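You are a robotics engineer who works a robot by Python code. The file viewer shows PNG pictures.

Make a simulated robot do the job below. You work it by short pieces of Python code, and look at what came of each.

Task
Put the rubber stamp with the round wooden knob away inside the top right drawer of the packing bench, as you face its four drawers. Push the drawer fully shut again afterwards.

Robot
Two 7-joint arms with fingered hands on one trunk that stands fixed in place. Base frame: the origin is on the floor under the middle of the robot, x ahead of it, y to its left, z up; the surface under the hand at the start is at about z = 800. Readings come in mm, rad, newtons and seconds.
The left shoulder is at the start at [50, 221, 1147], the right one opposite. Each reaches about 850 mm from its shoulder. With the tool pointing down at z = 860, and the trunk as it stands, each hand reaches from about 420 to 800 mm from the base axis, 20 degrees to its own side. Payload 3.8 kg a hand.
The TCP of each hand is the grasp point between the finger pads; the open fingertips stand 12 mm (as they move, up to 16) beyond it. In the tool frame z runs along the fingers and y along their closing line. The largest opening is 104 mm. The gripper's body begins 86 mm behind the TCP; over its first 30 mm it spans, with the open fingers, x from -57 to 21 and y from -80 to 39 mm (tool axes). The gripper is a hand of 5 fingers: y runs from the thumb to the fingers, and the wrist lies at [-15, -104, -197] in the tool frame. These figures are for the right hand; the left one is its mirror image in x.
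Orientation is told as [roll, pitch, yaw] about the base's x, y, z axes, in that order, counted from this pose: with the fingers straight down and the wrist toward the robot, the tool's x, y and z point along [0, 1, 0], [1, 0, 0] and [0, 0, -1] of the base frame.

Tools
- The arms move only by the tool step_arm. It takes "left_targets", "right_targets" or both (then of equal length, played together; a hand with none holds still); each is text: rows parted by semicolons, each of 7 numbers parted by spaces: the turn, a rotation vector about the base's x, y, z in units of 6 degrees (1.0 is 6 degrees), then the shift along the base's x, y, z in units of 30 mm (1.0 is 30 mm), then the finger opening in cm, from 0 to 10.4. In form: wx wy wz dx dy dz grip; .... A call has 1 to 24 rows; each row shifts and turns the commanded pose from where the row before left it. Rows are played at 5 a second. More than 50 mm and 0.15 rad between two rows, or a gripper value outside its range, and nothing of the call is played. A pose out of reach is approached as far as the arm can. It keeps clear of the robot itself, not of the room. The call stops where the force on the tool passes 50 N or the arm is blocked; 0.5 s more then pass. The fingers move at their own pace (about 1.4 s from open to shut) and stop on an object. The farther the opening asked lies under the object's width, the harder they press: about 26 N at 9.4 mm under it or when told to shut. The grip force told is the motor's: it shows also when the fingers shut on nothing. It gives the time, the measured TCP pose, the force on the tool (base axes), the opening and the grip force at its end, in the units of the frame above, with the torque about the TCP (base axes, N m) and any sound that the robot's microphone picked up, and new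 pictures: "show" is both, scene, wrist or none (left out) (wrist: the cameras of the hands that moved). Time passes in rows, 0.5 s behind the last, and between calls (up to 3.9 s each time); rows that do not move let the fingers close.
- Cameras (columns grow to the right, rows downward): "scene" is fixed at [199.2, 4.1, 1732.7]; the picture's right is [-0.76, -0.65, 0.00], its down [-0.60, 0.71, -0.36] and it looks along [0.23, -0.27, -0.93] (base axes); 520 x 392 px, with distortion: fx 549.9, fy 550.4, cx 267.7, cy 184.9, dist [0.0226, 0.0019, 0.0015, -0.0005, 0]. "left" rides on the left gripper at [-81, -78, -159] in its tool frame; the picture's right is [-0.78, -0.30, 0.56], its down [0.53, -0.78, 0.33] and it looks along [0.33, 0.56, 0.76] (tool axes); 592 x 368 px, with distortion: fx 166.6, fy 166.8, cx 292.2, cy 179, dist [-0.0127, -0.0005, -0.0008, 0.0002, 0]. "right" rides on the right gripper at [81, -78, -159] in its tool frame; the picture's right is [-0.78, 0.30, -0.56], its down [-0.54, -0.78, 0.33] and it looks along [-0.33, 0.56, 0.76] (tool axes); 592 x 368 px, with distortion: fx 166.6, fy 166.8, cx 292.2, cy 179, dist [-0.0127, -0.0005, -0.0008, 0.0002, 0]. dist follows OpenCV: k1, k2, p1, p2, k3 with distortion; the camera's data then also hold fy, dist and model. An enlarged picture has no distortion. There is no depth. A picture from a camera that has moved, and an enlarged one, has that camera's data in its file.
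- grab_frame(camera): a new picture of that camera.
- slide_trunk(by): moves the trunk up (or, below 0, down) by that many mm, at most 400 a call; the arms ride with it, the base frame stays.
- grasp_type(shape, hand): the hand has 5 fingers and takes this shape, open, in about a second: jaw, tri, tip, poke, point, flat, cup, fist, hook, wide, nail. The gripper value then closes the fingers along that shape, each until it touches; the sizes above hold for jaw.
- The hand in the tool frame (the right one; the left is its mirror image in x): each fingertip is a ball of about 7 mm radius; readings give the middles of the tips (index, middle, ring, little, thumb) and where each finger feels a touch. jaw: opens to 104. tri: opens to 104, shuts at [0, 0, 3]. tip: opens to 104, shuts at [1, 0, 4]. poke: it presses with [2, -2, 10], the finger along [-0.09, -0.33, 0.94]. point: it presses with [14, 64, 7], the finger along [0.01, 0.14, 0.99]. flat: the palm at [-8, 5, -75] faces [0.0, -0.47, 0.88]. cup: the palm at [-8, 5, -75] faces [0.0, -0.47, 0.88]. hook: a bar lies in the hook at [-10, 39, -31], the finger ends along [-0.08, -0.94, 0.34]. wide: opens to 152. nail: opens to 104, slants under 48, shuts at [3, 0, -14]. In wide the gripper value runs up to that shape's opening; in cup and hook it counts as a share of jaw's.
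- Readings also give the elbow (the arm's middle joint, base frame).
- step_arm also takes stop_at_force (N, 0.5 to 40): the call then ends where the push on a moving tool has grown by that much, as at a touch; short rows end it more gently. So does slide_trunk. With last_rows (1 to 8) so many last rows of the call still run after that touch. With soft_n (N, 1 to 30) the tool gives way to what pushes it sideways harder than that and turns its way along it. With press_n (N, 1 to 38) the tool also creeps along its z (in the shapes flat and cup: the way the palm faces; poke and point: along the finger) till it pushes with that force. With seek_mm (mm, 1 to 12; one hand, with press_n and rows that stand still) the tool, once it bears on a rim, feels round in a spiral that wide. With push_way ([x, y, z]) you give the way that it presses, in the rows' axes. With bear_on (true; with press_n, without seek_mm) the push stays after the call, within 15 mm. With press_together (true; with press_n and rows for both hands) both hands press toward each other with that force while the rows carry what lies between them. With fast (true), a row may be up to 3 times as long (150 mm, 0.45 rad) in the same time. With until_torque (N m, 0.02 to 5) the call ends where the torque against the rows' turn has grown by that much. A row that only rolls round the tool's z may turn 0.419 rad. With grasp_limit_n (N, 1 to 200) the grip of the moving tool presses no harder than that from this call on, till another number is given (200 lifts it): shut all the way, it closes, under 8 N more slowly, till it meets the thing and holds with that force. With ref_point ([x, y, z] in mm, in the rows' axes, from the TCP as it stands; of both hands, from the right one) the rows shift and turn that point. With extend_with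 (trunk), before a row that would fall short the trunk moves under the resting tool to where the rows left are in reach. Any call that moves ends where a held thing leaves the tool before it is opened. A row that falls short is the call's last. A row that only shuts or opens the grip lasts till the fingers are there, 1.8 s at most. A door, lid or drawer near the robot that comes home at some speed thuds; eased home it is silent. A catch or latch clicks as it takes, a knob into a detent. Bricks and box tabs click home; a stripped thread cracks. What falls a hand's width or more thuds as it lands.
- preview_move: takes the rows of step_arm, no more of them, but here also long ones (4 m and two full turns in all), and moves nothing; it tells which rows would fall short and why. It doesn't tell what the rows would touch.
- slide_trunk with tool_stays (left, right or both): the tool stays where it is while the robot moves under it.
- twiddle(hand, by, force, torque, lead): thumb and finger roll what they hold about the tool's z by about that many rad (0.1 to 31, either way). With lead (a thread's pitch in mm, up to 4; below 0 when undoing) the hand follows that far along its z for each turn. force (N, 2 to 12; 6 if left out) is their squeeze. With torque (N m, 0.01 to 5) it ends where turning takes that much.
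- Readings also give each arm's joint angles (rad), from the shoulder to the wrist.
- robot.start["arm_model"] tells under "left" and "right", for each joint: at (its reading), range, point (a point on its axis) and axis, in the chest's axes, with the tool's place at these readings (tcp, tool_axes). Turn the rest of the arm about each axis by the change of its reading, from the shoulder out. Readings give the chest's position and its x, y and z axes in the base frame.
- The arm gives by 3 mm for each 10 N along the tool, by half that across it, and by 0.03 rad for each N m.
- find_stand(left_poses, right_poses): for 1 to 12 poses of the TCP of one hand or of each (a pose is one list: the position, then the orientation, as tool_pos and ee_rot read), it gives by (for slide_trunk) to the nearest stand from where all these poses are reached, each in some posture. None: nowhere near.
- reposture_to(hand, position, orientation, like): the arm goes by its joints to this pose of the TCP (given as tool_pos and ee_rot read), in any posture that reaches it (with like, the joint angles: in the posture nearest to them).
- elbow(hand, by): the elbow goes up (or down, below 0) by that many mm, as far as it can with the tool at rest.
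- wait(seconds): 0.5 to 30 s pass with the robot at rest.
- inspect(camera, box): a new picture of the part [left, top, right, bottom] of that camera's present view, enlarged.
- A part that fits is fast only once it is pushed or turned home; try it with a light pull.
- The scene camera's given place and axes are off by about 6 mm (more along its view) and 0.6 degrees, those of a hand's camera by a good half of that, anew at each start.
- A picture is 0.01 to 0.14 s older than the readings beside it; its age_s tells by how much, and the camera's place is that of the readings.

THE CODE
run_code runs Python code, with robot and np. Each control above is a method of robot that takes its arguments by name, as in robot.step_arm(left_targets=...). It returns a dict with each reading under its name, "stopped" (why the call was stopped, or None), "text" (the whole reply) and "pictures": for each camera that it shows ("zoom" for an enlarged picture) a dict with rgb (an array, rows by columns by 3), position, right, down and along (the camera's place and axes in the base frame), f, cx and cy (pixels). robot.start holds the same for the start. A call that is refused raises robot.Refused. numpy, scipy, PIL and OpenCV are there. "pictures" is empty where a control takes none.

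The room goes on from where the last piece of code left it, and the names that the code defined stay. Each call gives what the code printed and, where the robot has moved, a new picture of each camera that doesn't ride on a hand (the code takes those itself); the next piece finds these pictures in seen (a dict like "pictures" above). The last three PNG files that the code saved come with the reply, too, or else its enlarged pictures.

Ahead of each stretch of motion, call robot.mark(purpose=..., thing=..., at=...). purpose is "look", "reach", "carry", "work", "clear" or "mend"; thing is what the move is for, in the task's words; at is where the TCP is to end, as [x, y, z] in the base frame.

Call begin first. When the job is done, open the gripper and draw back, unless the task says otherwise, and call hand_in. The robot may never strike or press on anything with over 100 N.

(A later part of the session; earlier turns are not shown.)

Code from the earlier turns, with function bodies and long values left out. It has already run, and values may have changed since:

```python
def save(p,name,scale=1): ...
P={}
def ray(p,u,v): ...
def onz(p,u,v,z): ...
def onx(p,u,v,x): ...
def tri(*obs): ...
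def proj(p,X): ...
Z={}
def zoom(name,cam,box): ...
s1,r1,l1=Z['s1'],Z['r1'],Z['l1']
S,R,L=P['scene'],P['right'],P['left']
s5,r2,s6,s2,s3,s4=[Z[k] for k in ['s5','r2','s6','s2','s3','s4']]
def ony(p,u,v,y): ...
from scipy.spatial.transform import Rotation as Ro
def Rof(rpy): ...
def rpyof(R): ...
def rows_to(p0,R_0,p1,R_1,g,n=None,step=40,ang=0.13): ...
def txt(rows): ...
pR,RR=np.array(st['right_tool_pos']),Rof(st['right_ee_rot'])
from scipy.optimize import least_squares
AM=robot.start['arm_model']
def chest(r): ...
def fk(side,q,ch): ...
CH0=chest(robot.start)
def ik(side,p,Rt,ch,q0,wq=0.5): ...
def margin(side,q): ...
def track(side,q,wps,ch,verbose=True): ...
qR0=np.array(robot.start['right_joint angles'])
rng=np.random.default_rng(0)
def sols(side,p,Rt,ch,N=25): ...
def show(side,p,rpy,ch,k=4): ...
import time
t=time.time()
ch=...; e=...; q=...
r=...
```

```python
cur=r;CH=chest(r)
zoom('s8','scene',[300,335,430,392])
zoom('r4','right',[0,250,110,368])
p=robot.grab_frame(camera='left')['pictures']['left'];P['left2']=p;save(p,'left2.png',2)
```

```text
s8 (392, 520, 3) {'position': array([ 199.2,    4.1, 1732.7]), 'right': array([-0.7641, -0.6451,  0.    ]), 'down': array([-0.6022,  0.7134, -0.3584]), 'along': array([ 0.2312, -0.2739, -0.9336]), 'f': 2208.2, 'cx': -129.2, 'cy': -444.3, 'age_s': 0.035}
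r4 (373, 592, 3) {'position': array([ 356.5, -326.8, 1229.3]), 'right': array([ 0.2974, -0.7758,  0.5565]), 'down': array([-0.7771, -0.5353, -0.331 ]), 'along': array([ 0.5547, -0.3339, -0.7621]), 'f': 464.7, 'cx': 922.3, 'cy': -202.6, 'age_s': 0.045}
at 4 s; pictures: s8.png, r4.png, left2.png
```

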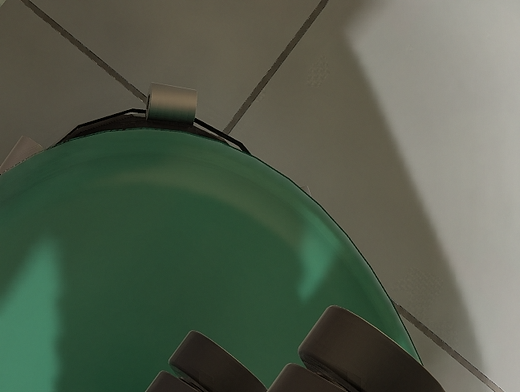

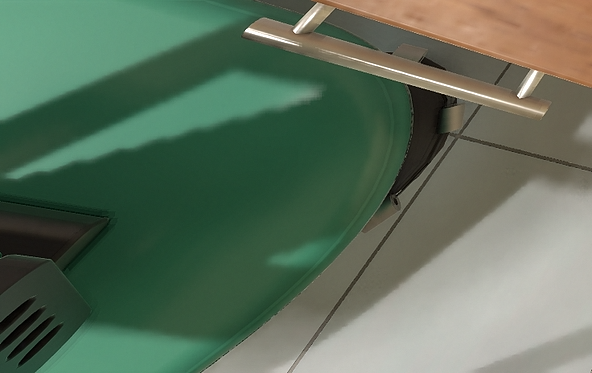

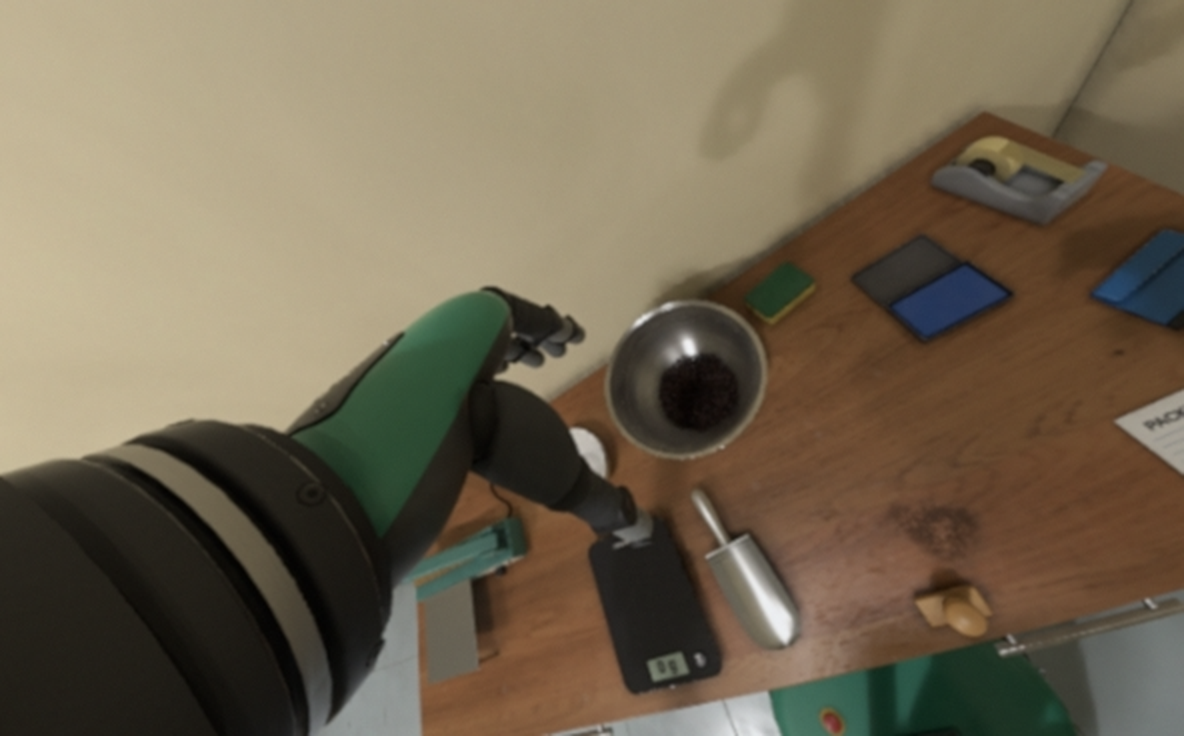

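```python
s8,r4=Z['s8'],Z['r4']
print(ony(s8,192,331,-130).round(),ony(s8,331,306,-130).round(), tri((s8,192,331),(r4,52,260)),tri((s8,192,331),(r4,90,310)))
zoom('l2','left',[440,270,592,350])
zoom('l3','left',[470,290,520,335])
zoom('s9','scene',[240,225,295,280])
```

```text
[  95. -130.  521.] [  92. -130.  880.] (array([  94.8, -130.4,  512.1]), [1.1, 1.1]) (array([  76. , -148.9,  476.1]), [20.1, 20.1])
l2 (373, 592, 3) {'position': array([ 491.1, -125. , 1421.7]), 'right': array([-0.296 , -0.7765, -0.5563]), 'down': array([-0.7781,  0.5338, -0.331 ]), 'along': array([ 0.554 ,  0.3348, -0.7622]), 'f': 563.9, 'cx': -508.1, 'cy': -284.7, 'age_s': 0.027}
l3 (373, 592, 3) {'position': array([ 491.1, -125. , 1421.7]), 'right': array([-0.296 , -0.7765, -0.5563]), 'down': array([-0.7781,  0.5338, -0.331 ]), 'along': array([ 0.554 ,  0.3348, -0.7622]), 'f': 1251.1, 'cx': -1281.7, 'cy': -853.8, 'age_s': 0.027}
s9 (392, 520, 3) {'position': array([ 199.2,    4.1, 1732.7]), 'right': array([-0.7641, -0.6451,  0.    ]), 'down': array([-0.6022,  0.7134, -0.3584]), 'along': array([ 0.2312, -0.2739, -0.9336]), 'f': 3925.8, 'cx': 261.4, 'cy': -285.7, 'age_s': 0.035}
at 4 s; pictures: l2.png, l3.png, s9.png
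```

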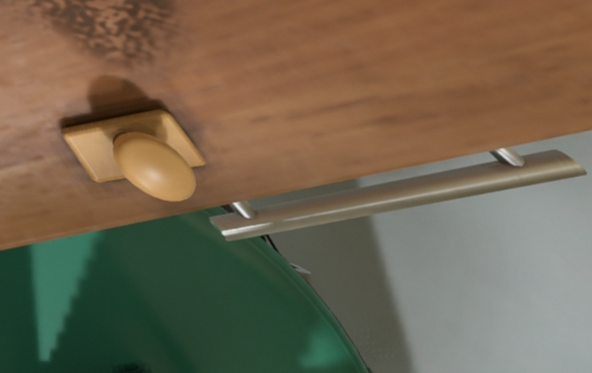

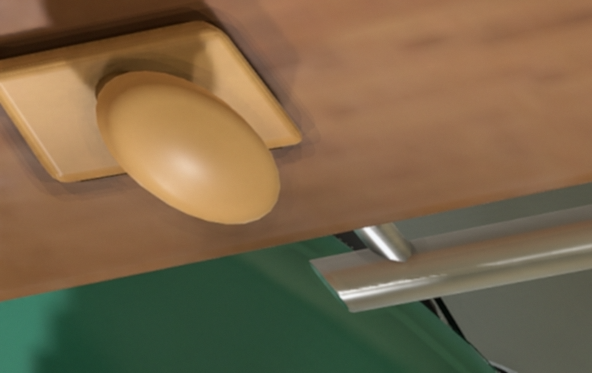

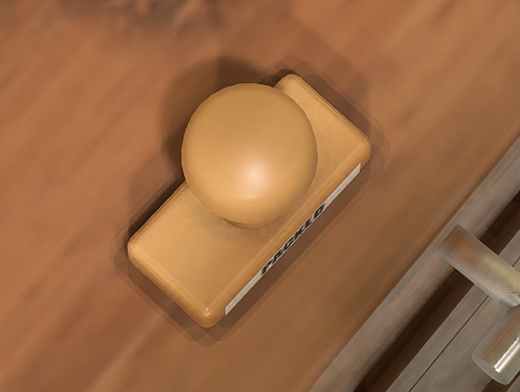

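```python
l2,l3,s9=Z['l2'],Z['l3'],Z['s9']
print('hl',tri((s1,237,254),(r1,203,222),(l2,219,228)),'hr',tri((s1,378,78),(r1,487,298),(l2,570,163)))
print('knob',tri((s9,249,153),(r1,181,82),(l3,188,147),(l1,332,300)), tri((l3,188,147),(l1,332,300)))
qR=np.array(cur['right_joint angles'])
Rh=Rof([0,-1.0,0])
qH,e=ik('right',np.array([285,-266,757.]),Rh,CH,np.array([-0.4,0.5,-0.5,1.2,0.7,1.1,-0.3]));print(qH.round(2),e)
track('right',qH,[([180,-266,757],Rh),([70,-266,757],Rh)],CH)
qA=track('right',qH,[([226,-266,795],Rh),([215,-285,880],Rof([0,-0.9,0]))],CH)
def jpath(side,qa,qb,ch,n=10):
    for k in range(n+1):
        q=qa+(qb-qa)*k/n;p,Rt,pts=fk(side,q,ch)
        print(p.round(),'z',Rt[:,2].round(2),'cam',(p+Rt@[81,-78,-159]).round(),'wr',pts[5].round(),'elb',pts[3].round())
jpath('right',qR,qA,CH)
```

```text
hl (array([ 285.5, -187.8,  754.2]), [3.9, 4.5, 7.1]) hr (array([ 287.7, -350.6,  756.5]), [3.8, 4.4, 6.2])
knob (array([ 350.2, -171.2,  866.2]), [5.1, 4.3, 4.8, 4.4]) (array([ 357.4, -173.3,  881.9]), [0.0, 0.0])
[-0.31  0.37 -0.55  0.89  0.69  1.22 -0.16] 0.001839218208569298
   [ 180. -266.  757.] err 0.0 [-0.49  0.38 -0.56  0.89  0.68  1.41 -0.16] marg 0.60 elb [ -98. -314. 1099.] wr [ -42. -281.  776.]
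   [  70. -266.  757.] err 0.0 [-0.57  0.31 -0.59  0.67  0.65  1.67 -0.09] marg 0.34 elb [-121. -294. 1103.] wr [-152. -281.  776.]
   [ 226. -266.  795.] err 0.0 [-0.56  0.48 -0.5   1.2   0.73  1.22 -0.25] marg 0.59 elb [-111. -341. 1116.] wr [   4. -281.  814.]
   [ 215. -285.  880.] err 0.0 [-0.93  0.68 -0.3   1.76  0.9   1.   -0.43] marg 0.22 elb [-160. -397. 1194.] wr [  -4. -300.  921.]
[ 435. -407. 1070.] z [-0. -0. -1.] cam [ 357. -326. 1229.] wr [ 330. -422. 1268.] elb [  31. -513. 1372.]
[ 394. -334. 1020.] z [-0.18  0.44 -0.88] cam [ 375. -317. 1213.] wr [ 326. -411. 1219.] elb [  38. -512. 1341.]
[ 356. -266.  996.] z [-0.22  0.79 -0.57] cam [ 390. -326. 1178.] wr [ 315. -401. 1170.] elb [  37. -509. 1310.]
[ 328. -211.  992.] z [-0.09  0.98 -0.2 ] cam [ 392. -342. 1121.] wr [ 296. -389. 1123.] elb [  30. -503. 1280.]
[ 312. -174.  998.] z [0.18 0.98 0.12] cam [ 369. -353. 1049.] wr [ 270. -378. 1079.] elb [  15. -495. 1252.]
[ 307. -156. 1002.] z [0.5  0.82 0.27] cam [ 321. -349.  974.] wr [ 237. -366. 1038.] elb [  -5. -484. 1228.]
[ 306. -158.  999.] z [0.77 0.58 0.24] cam [ 253. -325.  916.] wr [ 198. -354. 1002.] elb [ -31. -471. 1208.]
[ 302. -175.  985.] z [0.94 0.34 0.06] cam [ 181. -288.  883.] wr [ 153. -341.  972.] elb [ -61. -455. 1194.]
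[ 290. -204.  958.] z [ 0.97  0.15 -0.19] cam [ 117. -247.  879.] wr [ 104. -328.  948.] elb [ -93. -438. 1187.]
[ 263. -242.  922.] z [ 0.9   0.04 -0.44] cam [  72. -216.  895.] wr [  51. -314.  930.] elb [-127. -418. 1187.]
[ 215. -285.  880.] z [ 0.78  0.   -0.62] cam [  42. -204.  918.] wr [  -4. -300.  921.] elb [-160. -397. 1194.]
at 4 s; pictures: none, as the robot has not moved
```

```python
pre=np.array([285,-266,757.])-95*Rh[:,2]
qA,e=ik('right',pre,Rh,CH,np.array([-0.55,0.55,-0.55,1.25,0.75,1.2,-0.25]));print(pre,qA.round(2),e)
jpath('right',qR,qA,CH)
box=np.array([[x,y,z] for x in(-58,24) for y in(-68,74) for z in(-60,11)])
worst=1e9
for k in range(41):
    p,Rt,pts=fk('right',qR+(qA-qR)*k/40,CH);W=p+box@Rt.T
    d=np.hypot(np.maximum(310-W[:,0],0),np.maximum(W[:,2]-810,0)).min();ds=np.linalg.norm(W-[349,-168,866],axis=1).min()-20
    worst=min(worst,d,ds)
print('clearance',worst)
```

```text
[ 205.06025644 -266.          808.32871906] [-0.63  0.53 -0.53  1.29  0.78  1.25 -0.3 ] 0.0001987621910055707
[ 435. -407. 1070.] z [-0. -0. -1.] cam [ 357. -326. 1229.] wr [ 330. -422. 1268.] elb [  31. -513. 1372.]
[ 400. -353. 1015.] z [-0.17  0.43 -0.89] cam [ 385. -331. 1208.] wr [ 332. -423. 1216.] elb [  39. -512. 1337.]
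[ 368. -298.  981.] z [-0.19  0.78 -0.6 ] cam [ 407. -353. 1164.] wr [ 326. -422. 1162.] elb [  40. -507. 1302.]
[ 345. -249.  964.] z [-0.04  0.97 -0.24] cam [ 409. -377. 1096.] wr [ 311. -418. 1107.] elb [  35. -499. 1267.]
[ 330. -213.  956.] z [0.22 0.97 0.05] cam [ 385. -392. 1012.] wr [ 288. -411. 1052.] elb [  25. -488. 1235.]
[ 322. -192.  949.] z [0.52 0.83 0.19] cam [ 333. -385.  927.] wr [ 255. -399. 1000.] elb [   9. -473. 1205.]
[ 316. -186.  937.] z [0.78 0.61 0.18] cam [ 262. -356.  860.] wr [ 214. -384.  951.] elb [ -12. -454. 1179.]
[ 308. -193.  917.] z [0.93 0.38 0.03] cam [ 187. -309.  819.] wr [ 165. -365.  907.] elb [ -37. -433. 1158.]
[ 290. -211.  888.] z [ 0.96  0.2  -0.18] cam [ 120. -258.  806.] wr [ 109. -341.  871.] elb [ -64. -409. 1143.]
[ 258. -236.  850.] z [ 0.92  0.08 -0.38] cam [  68. -213.  813.] wr [  48. -313.  844.] elb [ -93. -382. 1133.]
[ 205. -266.  808.] z [ 0.84  0.   -0.54] cam [  29. -185.  829.] wr [ -17. -281.  827.] elb [-123. -354. 1130.]
clearance 7.538768895654599
at 4 s; pictures: none, as the robot has not moved
```

```python
pA=np.array([195,-290,885.]);rA=[0,-0.9,0]
qA,e=ik('right',pA,Rof(rA),CH,np.array([-0.7,0.75,-0.6,1.7,0.95,1.15,-0.45]));print(qA.round(2),e)
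worst=1e9
for k in range(41):
    p,Rt,pts=fk('right',qR+(qA-qR)*k/40,CH);W=p+box@Rt.T
    d=np.hypot(np.maximum(310-W[:,0],0),np.maximum(W[:,2]-810,0)).min();ds=np.linalg.norm(W-[349,-168,866],axis=1).min()-20
    worst=min(worst,d,ds)
print('clearance',worst)
if worst>40:
    robot.mark(purpose='reach',thing='handle of the top right drawer',at=[285,-266,757])
    cur=robot.reposture_to(hand='right',position=pA.tolist(),orientation=rA,like=qA.tolist());print(cur['text'])
    p=robot.grab_frame(camera='right')['pictures']['right'];P['rA']=p;save(p,'rA.png',2)
```

```text
[-0.9   0.86 -0.49  1.77  1.08  1.18 -0.51] 0.0007217833746404935
clearance 43.861891110240414
clock: 7.8
left_tool_pos: [568.1, -43.9, 1263.8]
left_ee_rot: [-0.002, 0.0, 0.0]
left_force: [0.5, -1.0, 0.6]
left_torque: [-0.02, 0.0, 0.01]
left_width: 103.5
left_grip_force: 0.1
left_shape: jaw
left_fingertips: [[-6.0, 58.4, 2.9], [11.4, 59.6, 3.2], [28.0, 60.0, -0.3], [43.4, 56.5, -18.8], [-0.6, -58.5, 1.9]]
left_joint angles: [1.227, -0.065, -0.724, 1.309, 0.335, -1.787, 0.737]
left_elbow: [290.9, 184.5, 1276.9]
right_tool_pos: [194.4, -291.5, 885.0]
right_ee_rot: [0.005, -0.9, -0.003]
right_force: [-0.3, -0.6, 0.6]
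right_torque: [0.02, 0.0, 0.02]
right_width: 103.5
right_grip_force: 0.0
right_shape: jaw
right_fingertips: [[6.2, 58.2, 3.5], [-11.2, 59.2, 4.0], [-27.9, 59.8, 0.4], [-43.1, 56.8, -19.5], [-0.2, -59.2, 2.2]]
right_joint angles: [-0.918, 0.836, -0.456, 1.772, 1.052, 1.155, -0.494]
right_elbow: [-137.2, -428.4, 1209.0]
trunk travel left (down, up): [-425.0, 31.0]
chest position: [-29.6, 0.7, 1355.0]
chest axes: [[1.0, 0.0, -0.0034], [0.0, 1.0, 0.0001], [0.0034, -0.0001, 1.0]]
at 8 s; pictures: scene, rA.png
```

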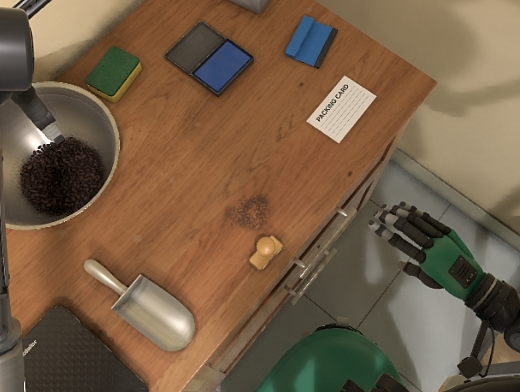

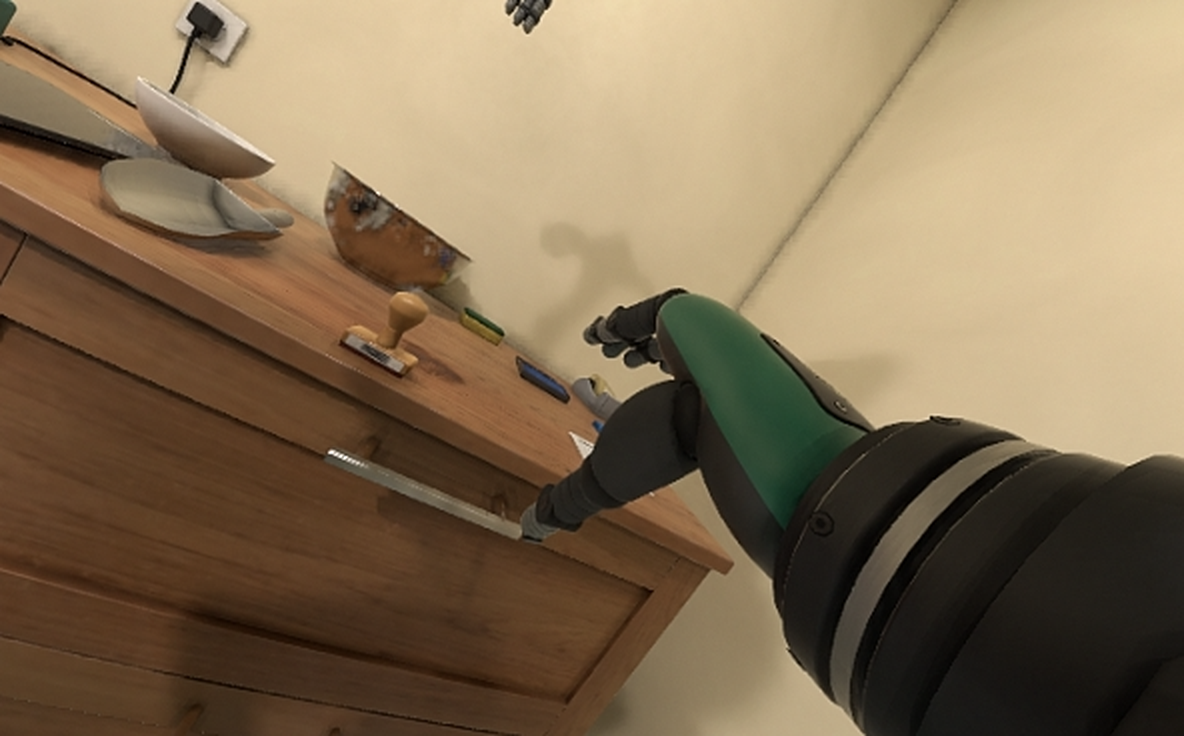

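```python
zoom('a1','right',[150,190,290,285])
zoom('a2','right',[155,135,235,200])
zoom('a3','scene',[360,185,520,392])
```

```text
a1 (373, 592, 3) {'position': array([  21.8, -210.1,  922.2]), 'right': array([-0.2517, -0.7791,  0.5741]), 'down': array([-0.2203, -0.5316, -0.8178]), 'along': array([ 0.9424, -0.3323, -0.0378]), 'f': 641.8, 'cx': 578.8, 'cy': -42.3, 'age_s': 0.04}
a2 (373, 592, 3) {'position': array([  21.8, -210.1,  922.2]), 'right': array([-0.2517, -0.7791,  0.5741]), 'down': array([-0.2203, -0.5316, -0.8178]), 'along': array([ 0.9424, -0.3323, -0.0378]), 'f': 947.8, 'cx': 853.2, 'cy': 252.0, 'age_s': 0.04}
a3 (392, 520, 3) {'position': array([ 199.2,    4.1, 1732.7]), 'right': array([-0.7641, -0.6451,  0.    ]), 'down': array([-0.6022,  0.7134, -0.3584]), 'along': array([ 0.2312, -0.2739, -0.9336]), 'f': 1046.1, 'cx': -6.0, 'cy': 0.1, 'age_s': 0.03}
at 8 s; pictures: a1.png, a2.png, a3.png
```

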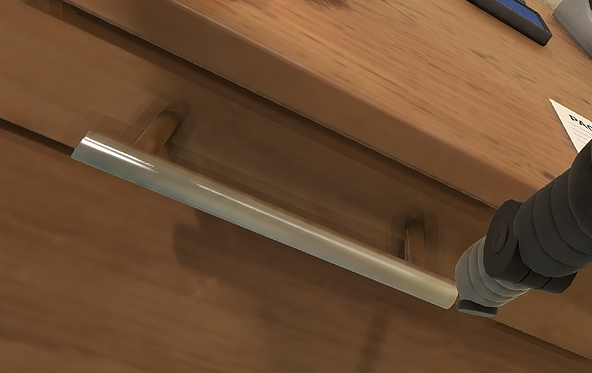

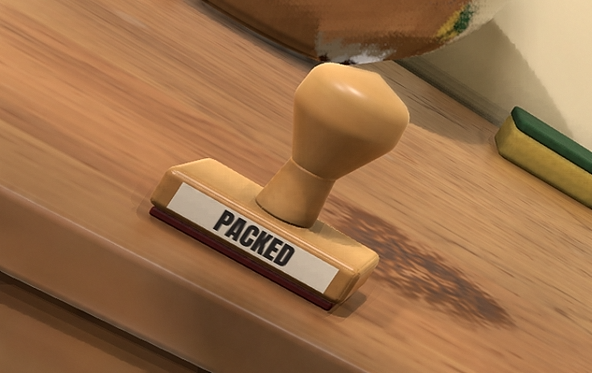

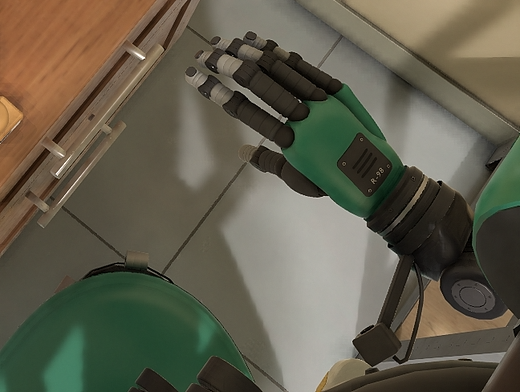

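```python
a1,a2,a3,rA_=Z['a1'],Z['a2'],Z['a3'],P['rA']
def tips(r,side='right'):
    return np.array(r[side+'_tool_pos'])+np.array(r[side+'_fingertips'])@Rof(r[side+'_ee_rot']).T
T=tips(cur);print([proj(a3,t).round() for t in T],proj(a3,rA_['position']).round())
def corr(p,c):
    B=np.array([p['right'],p['down'],p['along']],float).T
    B2=B@Ro.from_rotvec(c[3:]).as_matrix();o=dict(p);o['position']=np.asarray(p['position'])+B@c[:3];o['right'],o['down'],o['along']=B2.T;return o
OBS={
'hl':[('S',s1,237,254),('R',r1,203,222),('L',l2,219,228),('R',a1,81,145)],
'hr':[('S',s1,378,78),('R',r1,487,298),('L',l2,570,163),('R',a1,454,297)],
'knob':[('S',s9,249,153),('R',r1,181,82),('L',l1,332,300),('L',l3,188,147),('R',a2,352,115)],
'corner':[('S',S,437.5,82),('R',R,290,317),('R',rA_,366.5,281.5)],
'bfl':[('S',s9,208,316),('L',l1,191,293),('L',l3,58,180),('R',a2,168,171)],
'bfr':[('S',s9,366,148),('R',r1,262,135),('L',l1,406,277),('L',l3,299,141),('R',a2,360,268)],
'bbl':[('S',s9,130,247),('L',l1,121,201),('R',a2,210,160)],
'bbr':[('S',s9,289,77),('R',r1,309,99),('L',l1,322,175),('R',a2,377,254)],
'card1':[('S',S,306,120.5),('R',R,234.5,223),('L',P['left2'],558,210.5),('R',rA_,284.5,215.5)],
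'ink':[('S',S,218,96.5),('R',R,241,160),('L',L,485,133.5),('L',P['left2'],462.5,171)],
'knot':[('S',S,349.5,174),('R',R,188,275)],
}
KNOWN=[('S',a3,249,153,T[4],3)]
def BA():
    names=list(OBS);X0=np.array([tri(*[(p,u,v) for c,p,u,v in OBS[n]])[0] for n in names])
    def f(x):
        C={'S':x[:6],'R':x[6:12],'L':x[12:18]};X=x[18:].reshape(-1,3);res=[]
        for c,s in(('S',1),('R',.55),('L',.55)): res+=list(C[c][:3]/(4*s))+list(C[c][3:]/(np.radians(.45)*s))
        for n,Xi in zip(names,X):
            for c,p,u,v in OBS[n]:
                o,d=ray(corr(p,C[c]),u,v);w=Xi-o;res+=list((w-d*(w@d))/(1.0 if p['f']>300 and p is not S else 2.0))
        for c,p,u,v,Xi,sg in KNOWN:
            o,d=ray(corr(p,C[c]),u,v);w=Xi-o;res+=list((w-d*(w@d))/sg)
        return np.array(res)
    s=least_squares(f,np.r_[np.zeros(18),X0.ravel()],loss='soft_l1',x_scale=np.r_[([1]*3+[.002]*3)*3,np.ones(X0.size)])
    C={'S':s.x[:6],'R':s.x[6:12],'L':s.x[12:18]}
    for c in C: print(c,C[c][:3].round(1),np.degrees(C[c][3:]).round(2))
    for n in names: print(n,tri(*[(corr(p,C[c]),u,v) for c,p,u,v in OBS[n]]))
    return C
C=BA()
```

```text
[array([195.,  76.]), array([206.,  60.]), array([222.,  45.]), array([253.,  41.]), array([249., 155.])] [364. 330.]
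S [0.8 0.1 0. ] [ 0.03 -0.01  0.25]
R [2.4 2.8 1.1] [-0.2   0.27 -0.07]
L [-3.   3.3  6.6] [-0.44  0.25  0.1 ]
hl (array([ 283.2, -187.6,  745.2]), [1.1, 1.1, 1.5, 0.5])
hr (array([ 284.7, -353.6,  745.7]), [0.2, 1.2, 0.4, 1.2])
knob (array([ 348.3, -169.6,  855.9]), [0.8, 1.0, 1.2, 0.6, 0.7])
corner (array([ 314.5, -648.9,  799.3]), [0.5, 0.7, 0.8])
bfl (array([ 337.6, -140.5,  815.6]), [0.6, 1.4, 0.8, 1.0])
bfr (array([ 335.6, -196.7,  817.8]), [1.0, 1.3, 0.5, 0.5, 0.4])
bbl (array([ 362.9, -141.3,  816.3]), [0.2, 0.3, 0.1])
bbr (array([ 360.8, -198.5,  816.4]), [0.7, 1.4, 0.4, 1.1])
card1 (array([ 456.4, -415.8,  804.2]), [0.7, 0.7, 0.5, 0.6])
ink (array([ 620.4, -349. ,  801.3]), [0.6, 0.5, 0.5, 0.2])
knot (array([ 328.2, -382.5,  801.7]), [0.6, 0.6])
at 8 s; pictures: none, as the robot has not moved
```

```python
A1,A2,RA=[corr(p,C['R']) for p in (a1,a2,rA_)];Sc=corr(S,C['S']);S9=corr(s9,C['S']);S1=corr(s1,C['S']);S6=corr(s6,C['S'])
print('edge',[onz(Sc,u/2,v/2,800).round(1) for u,v in [(700,385),(600,503),(500,620)]],[onz(corr(r1,C['R']),u,v,800).round(1) for u,v in [(0,111),(280,196),(591,293)]])
print('edge top/bottom',onx(A1,330,85,313).round(1),onx(A1,320,118,313).round(1),onx(A1,150,40,313).round(1))
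print('post feet',tri((A1,170,115),(S9,452,240)), onz(A1,171,116,745.5),onz(A1,416,222,745.5))
print('bar dia',np.linalg.norm(onx(A1,268,204,284)-onx(A1,258,233,284)))
for n,(u,v) in dict(gapL=(27,235),gapL2=(0,285),panelTL=(0,315),panelTR=(655,590),panelBR=(567,703),gapR=(680,560),gapR2=(545,735),gapB=(0,635),gapB2=(400,720),panelB=(0,572),lowpost=(197,710)).items(): print(n,onx(RA,u/2,v/2,322).round())
print('knob top',onx(A2,372,66,348.3).round(1),'widest',onx(A2,296,96,348.3).round(1),onx(A2,409,130,348.3).round(1),'neck',onx(A2,292,160,348.3).round(1),onx(A2,334,182,348.3).round(1),'bottom',onx(A2,150,213,336).round(1),onx(A2,328,310,335).round(1))
print('knob dia',np.linalg.norm(onz(S9,182,153,856)-onz(S9,317,153,856)))
```

```text
edge [array([ 306.6, -354.5,  800. ]), array([ 307.6, -211.5,  800. ]), array([309.3, -80.2, 800. ])] [array([ 309.7, -106. ,  800. ]), array([ 311.3, -221.2,  800. ]), array([ 312.5, -409.5,  800. ])]
edge top/bottom [ 313.  -255.4  797.4] [ 313.  -260.2  781.4] [ 313.  -183.4  779.4]
post feet (array([ 312.6, -205.9,  753.3]), [0.5, 0.5]) [ 325.96404063 -206.64081286  745.5       ] [ 330.01218303 -335.27718032  745.5       ]
bar dia 13.893203706039722
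gapL [322.  36. 772.]
gapL2 [322.  36. 734.]
panelTL [322.  29. 715.]
panelTR [ 322. -575.  720.]
panelBR [ 322. -572.  533.]
gapR [ 322. -579.  769.]
gapR2 [ 322. -575.  479.]
gapB [322. -54. 466.]
gapB2 [ 322. -389.  464.]
panelB [322. -36. 524.]
lowpost [ 322. -208.  432.]
knob top [ 348.3 -166.7  871.5] widest [ 348.3 -154.   851.2] [ 348.3 -185.4  860.5] neck [ 348.3 -162.9  833.4] [ 348.3 -176.   834.1] bottom [ 336.  -142.   802.3] [ 335.  -196.2  801.9]
knob dia 30.967439951077328
at 8 s; pictures: none, as the robot has not moved
```

```python
Rh=Rof([0,-0.9,0]);bar=np.array([284,-265,745.5])
cmdP=pA.copy();cmdR=Rh.copy()
pre=bar-42*Rh[:,2];gp=bar+3*Rh[:,2]
mid=np.array([218,-272,812.])
rows=rows_to(cmdP,Rh,mid,Rh,3,n=4)+rows_to(mid,Rh,pre,Rh,3,n=4)
print(robot.preview_move(right_targets=txt(rows+rows_to(pre,Rh,gp,Rh,3,n=2)+rows_to(gp,Rh,gp-[210,0,0],Rh,0,n=7)))['text'])
cur=robot.step_arm(right_targets=txt(rows),show='wrist');cmdP=pre
def brief(r):
    print('\n'.join(l for l in r['text'].split('\n') if not l.startswith('left') and not l.startswith('chest axes')))
brief(cur)
P['rB']=cur['pictures']['right'];save(P['rB'],'rB.png',2)
zoom('b1','right',[210,130,360,290])
zoom('b2','scene',[290,190,410,290])
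```

```text
every row is in reach
right fingertips at the last pose, as now bent (base frame): [[115.0, -259.0, 787.0], [116.0, -276.0, 788.0], [114.0, -293.0, 791.0], [97.0, -308.0, 800.0], [41.0, -265.0, 696.0]]
clock: 9.8
right_tool_pos: [251.3, -265.6, 771.2]
right_ee_rot: [0.002, -0.903, 0.0]
right_force: [0.3, 0.0, 0.1]
right_torque: [0.0, 0.01, 0.02]
right_width: 29.7
right_grip_force: 0.1
right_shape: jaw
right_fingertips: [[5.9, 20.4, 4.5], [-10.3, 21.7, 4.0], [-27.4, 23.3, 0.0], [-43.0, 25.3, -11.8], [0.2, -22.7, 2.9]]
right_joint angles: [-0.463, 0.529, -0.623, 1.19, 0.885, 1.129, -0.312]
right_elbow: [-86.8, -352.9, 1112.2]
right joints allow a turn about the tool's z of: [0.698, -4.363]
trunk travel left (down, up): [-425.0, 31.0]
chest position: [-29.2, 0.7, 1355.0]
b1 (373, 592, 3) {'position': array([  78.4, -185.5,  807.7]), 'right': array([-0.2506, -0.7772,  0.5771]), 'down': array([-0.2181, -0.5354, -0.8159]), 'along': array([ 0.9432, -0.3304, -0.0354]), 'f': 385.6, 'cx': 313.0, 'cy': 113.5, 'age_s': 0.016}
b2 (392, 520, 3) {'position': array([ 199.2,    4.1, 1732.7]), 'right': array([-0.7641, -0.6451,  0.    ]), 'down': array([-0.6022,  0.7134, -0.3584]), 'along': array([ 0.2312, -0.2739, -0.9336]), 'f': 2157.5, 'cx': -62.6, 'cy': -19.8, 'age_s': 0.039}
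at 10 s; pictures: scene, rB.png, b1.png, b2.png
```

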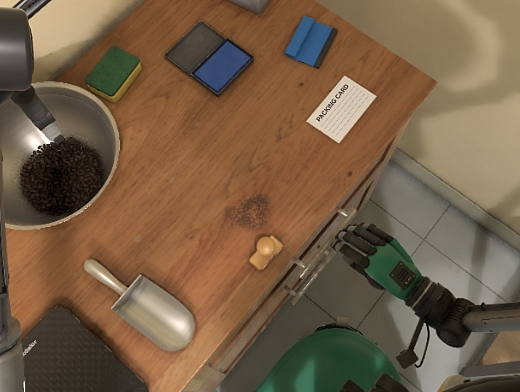

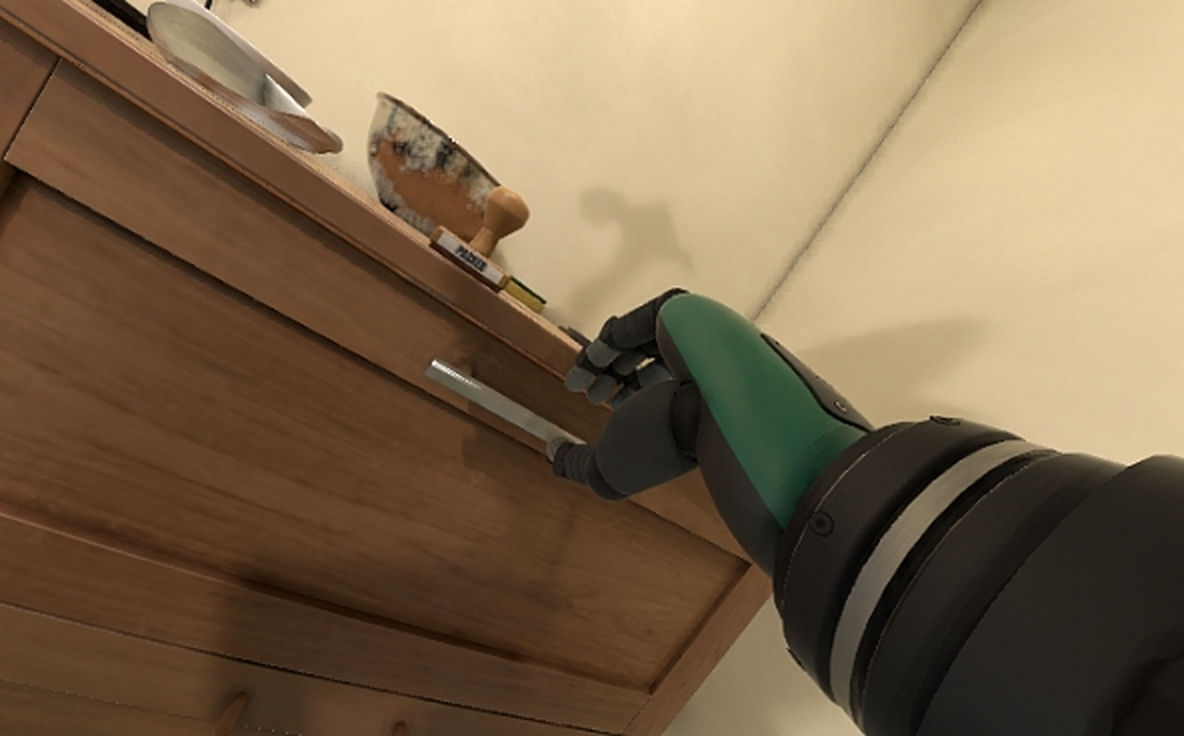

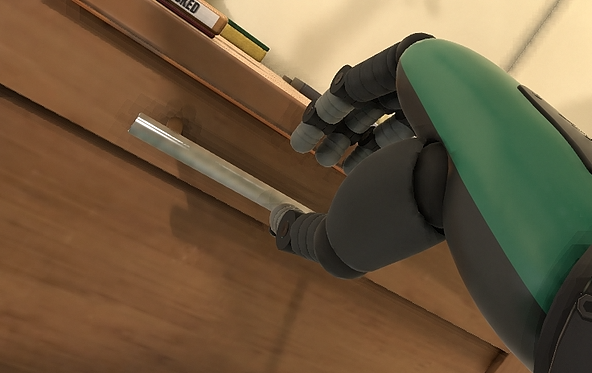

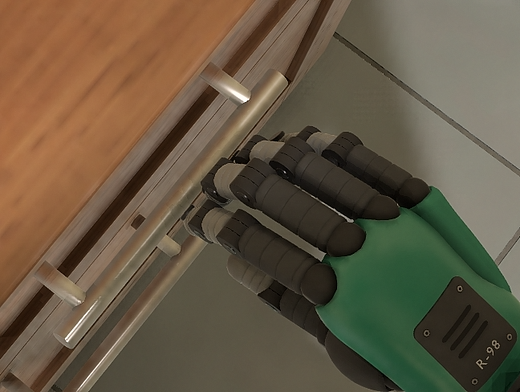

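```python
b1,b2=Z['b1'],Z['b2']
OBS['hl'].append(('R',b1,135,125));OBS['hl'].append(('S',b2,62,340));OBS['hr'].append(('S',b2,279,76))
T=tips(cur);print([proj(corr(b1,C['R']),t).round() for t in T],[proj(corr(b2,C['S']),t).round() for t in T])
C=BA()
B1=corr(b1,C['R']);B2=corr(b2,C['S']);p0=np.array(cur['right_tool_pos']);Rt=Rof(cur['right_ee_rot'])
for n,q in dict(tip=(291,143),dip=(304,108),pip=(338,68),mcp=(408,36)).items():
    w=ony(B1,*q,p0[1]+6);print(n,w.round(),(Rt.T@(w-p0)).round(),'at grasp',(w+gp-p0).round())
for n,a,b in [('idx pip',(338,82),(232,232)),('mid dip',(322,135),(212,185))]: 
    w=tri((B1,*a),(B2,*b));print(n,w,(Rt.T@(w[0]-p0)).round())
for z in (790,800,810,820): print(z,onz(B2,203,183,z).round(),onz(B2,232,180,z).round())
```

```text
[array([301., 140.]), array([325., 153.]), array([354., 165.]), array([390., 171.]), array([283., 221.])] [array([199., 225.]), array([220., 197.]), array([248., 170.]), array([285., 150.]), array([246., 272.])]
S [ 0.4 -0.3 -0.5] [0.03 0.02 0.25]
R [2.5 2.1 1. ] [-0.26  0.31 -0.12]
L [-3.   3.2  6.2] [-0.39  0.24  0.09]
hl (array([ 283.8, -187.8,  744.4]), [1.6, 1.7, 0.9, 0.9, 1.0, 1.8])
hr (array([ 285. , -354. ,  745.9]), [0.6, 1.1, 0.5, 1.3, 0.5])
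knob (array([ 348.5, -169.7,  856.2]), [0.7, 0.8, 1.2, 0.7, 0.6])
corner (array([ 314.4, -649.4,  799.7]), [0.7, 0.8, 0.6])
bfl (array([ 337.7, -140.6,  815.8]), [0.5, 1.4, 0.9, 1.0])
bfr (array([ 335.8, -196.9,  818. ]), [1.2, 1.4, 0.5, 0.5, 0.5])
bbl (array([ 363. , -141.5,  816.6]), [0.3, 0.3, 0.1])
bbr (array([ 360.9, -198.7,  816.7]), [0.7, 1.5, 0.4, 1.2])
card1 (array([ 456.6, -416.2,  804.4]), [0.6, 0.6, 0.4, 0.5])
ink (array([ 620.6, -349.4,  801.4]), [0.5, 0.5, 0.5, 0.1])
knot (array([ 328.3, -382.9,  801.5]), [0.5, 0.5])
tip [ 277. -260.  780.] [ 6. 22. 15.] at grasp [ 312. -259.  752.]
dip [ 294. -260.  799.] [ 6. 48. 16.] at grasp [ 329. -259.  771.]
pip [ 286. -260.  829.] [ 6. 66. -9.] at grasp [ 321. -259.  801.]
mcp [ 233. -260.  853.] [  6.  53. -65.] at grasp [ 268. -259.  825.]
idx pip (array([ 252.6, -254.8,  820.5]), [2.2, 2.2]) [ 11.  40. -29.]
mid dip (array([ 274.4, -273.6,  793.5]), [2.6, 2.6]) [-8. 32.  4.]
790 [ 277. -275.  790.] [ 268. -285.  790.]
800 [ 277. -272.  800.] [ 268. -282.  800.]
810 [ 276. -269.  810.] [ 267. -279.  810.]
820 [ 275. -266.  820.] [ 266. -276.  820.]
at 10 s; pictures: none, as the robot has not moved
```

```python
gp=np.array([284.3,-265,745.0])+3*Rh[:,2]
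rows=rows_to(cmdP,Rh,gp,Rh,2.6,n=3)
cur=robot.step_arm(right_targets=txt(rows),stop_at_force=6);brief(cur)
if cur['stopped'] is None:
    cmdP=gp
    cur=robot.step_arm(right_targets='0 0 0 0 0 0 0',show='wrist');brief(cur)
zoom('c1','right',[210,130,360,290])
zoom('c2','scene',[280,190,400,290])
```

```text
clock: 11.9
right_tool_pos: [288.0, -265.7, 743.6]
right_ee_rot: [0.0, -0.903, 0.0]
right_force: [-0.5, 0.4, 0.1]
right_torque: [0.03, -0.03, -0.01]
right_width: 27.3
right_grip_force: 0.1
right_shape: jaw
right_fingertips: [[6.1, 19.1, 4.0], [-10.7, 19.7, 4.1], [-27.1, 20.5, -0.6], [-42.6, 22.6, -12.0], [-0.3, -21.0, 2.9]]
right_touch: [-, [-11.1, 41.7, -4.2], -, -, -]
right_joint angles: [-0.297, 0.442, -0.654, 0.96, 0.843, 1.133, -0.229]
right_elbow: [-47.4, -329.1, 1086.2]
right joints allow a turn about the tool's z of: [0.698, -4.189]
trunk travel left (down, up): [-425.0, 31.0]
chest position: [-29.4, 0.7, 1355.0]
clock: 13.6
right_tool_pos: [289.0, -266.0, 743.4]
right_ee_rot: [-0.007, -0.901, 0.008]
right_force: [2.5, 1.9, 0.4]
right_mean force: [0.89, 0.22, 0.42]
right_torque: [-0.29, -0.02, -0.01]
right_width: 0.3
right_grip_force: 25.9
right_shape: jaw
right_fingertips: [[1.2, 5.6, 4.4], [-11.2, 6.8, 3.1], [-27.7, 8.0, -0.1], [-43.8, 5.9, -11.6], [-0.2, -8.9, 2.5]]
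right_touch: [[3.6, 3.8, -1.5], [-11.1, 2.9, -0.7], [-28.3, 4.9, -2.4], [-42.3, 3.5, -9.5], [0.4, -5.9, -2.8]]
right_joint angles: [-0.293, 0.438, -0.654, 0.956, 0.843, 1.129, -0.232]
right_elbow: [-45.6, -329.3, 1087.0]
right joints allow a turn about the tool's z of: [0.698, -4.189]
trunk travel left (down, up): [-425.0, 31.0]
chest position: [-28.2, -1.3, 1353.9]
c1 (373, 592, 3) {'position': array([ 114.6, -185. ,  778.7]), 'right': array([-0.2498, -0.7744,  0.5813]), 'down': array([-0.2202, -0.5391, -0.8129]), 'along': array([ 0.9429, -0.3312, -0.0359]), 'f': 385.6, 'cx': 313.0, 'cy': 113.5, 'age_s': 0.038}
c2 (392, 520, 3) {'position': array([ 199.2,    4.1, 1732.7]), 'right': array([-0.7641, -0.6451,  0.    ]), 'down': array([-0.6022,  0.7134, -0.3584]), 'along': array([ 0.2312, -0.2739, -0.9336]), 'f': 2157.5, 'cx': -23.5, 'cy': -19.8, 'age_s': 0.028}
at 14 s; pictures: scene, c1.png, c2.png
```

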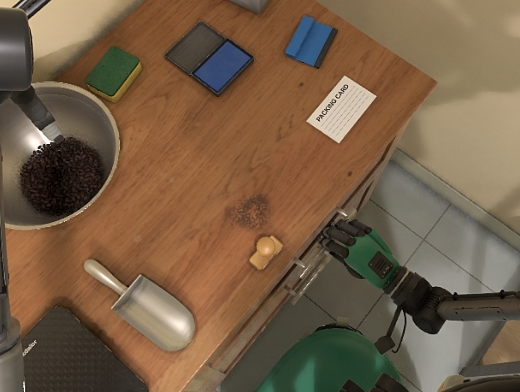

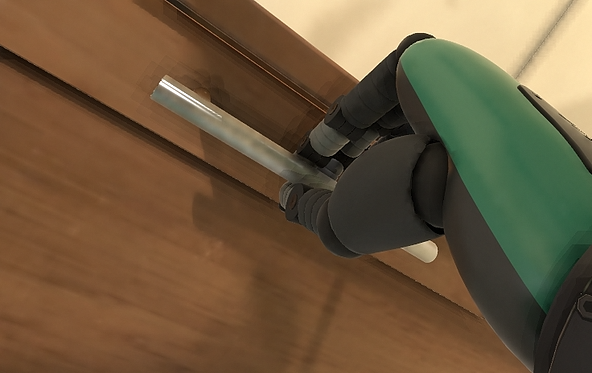

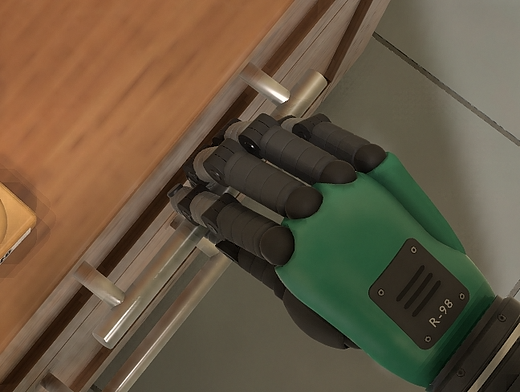

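```python
tgt=cmdP+np.array([-180,-1.4,0])
robot.mark(purpose='work',thing='top right drawer',at=tgt.round().tolist())
rows=rows_to(cmdP,Rh,tgt,Rh,0,n=12)
cur=robot.step_arm(right_targets=txt(rows),stop_at_force=28,show='both');brief(cur)
P['sD']=cur['pictures']['scene'];P['rD']=cur['pictures']['right'];save(P['sD'],'sD.png',2);save(P['rD'],'rD.png',2)
p=robot.grab_frame(camera='left')['pictures']['left'];P['lD']=p;save(p,'lD.png',2)
```

```text
clock: 21.1
right_tool_pos: [121.2, -267.0, 741.9]
right_ee_rot: [-0.01, -0.91, 0.01]
right_force: [28.4, -0.4, -5.3]
right_torque: [-0.21, 0.06, 0.14]
right_width: 0.0
right_grip_force: 26.1
right_shape: jaw
right_fingertips: [[6.9, 5.6, 4.9], [-12.6, 4.6, 4.4], [-27.6, 7.7, 1.4], [-43.1, 7.0, -12.1], [0.5, -8.3, 2.7]]
right_touch: [[7.4, 5.2, -3.6], [-12.2, 3.0, 0.0], [-28.3, 4.2, -2.7], [-43.9, 3.8, -7.5], [1.6, -5.5, -3.1]]
right_joint angles: [-0.532, 0.412, -0.689, 0.859, 0.787, 1.457, -0.188]
right_elbow: [-110.7, -321.6, 1108.2]
right joints allow a turn about the tool's z of: [0.698, -4.189]
the trunk leant on something, up to 24 N
trunk travel left (down, up): [-425.0, 31.0]
chest position: [-28.7, -0.1, 1355.8]
at 21 s; pictures: scene, sD.png, rD.png, lD.png
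```

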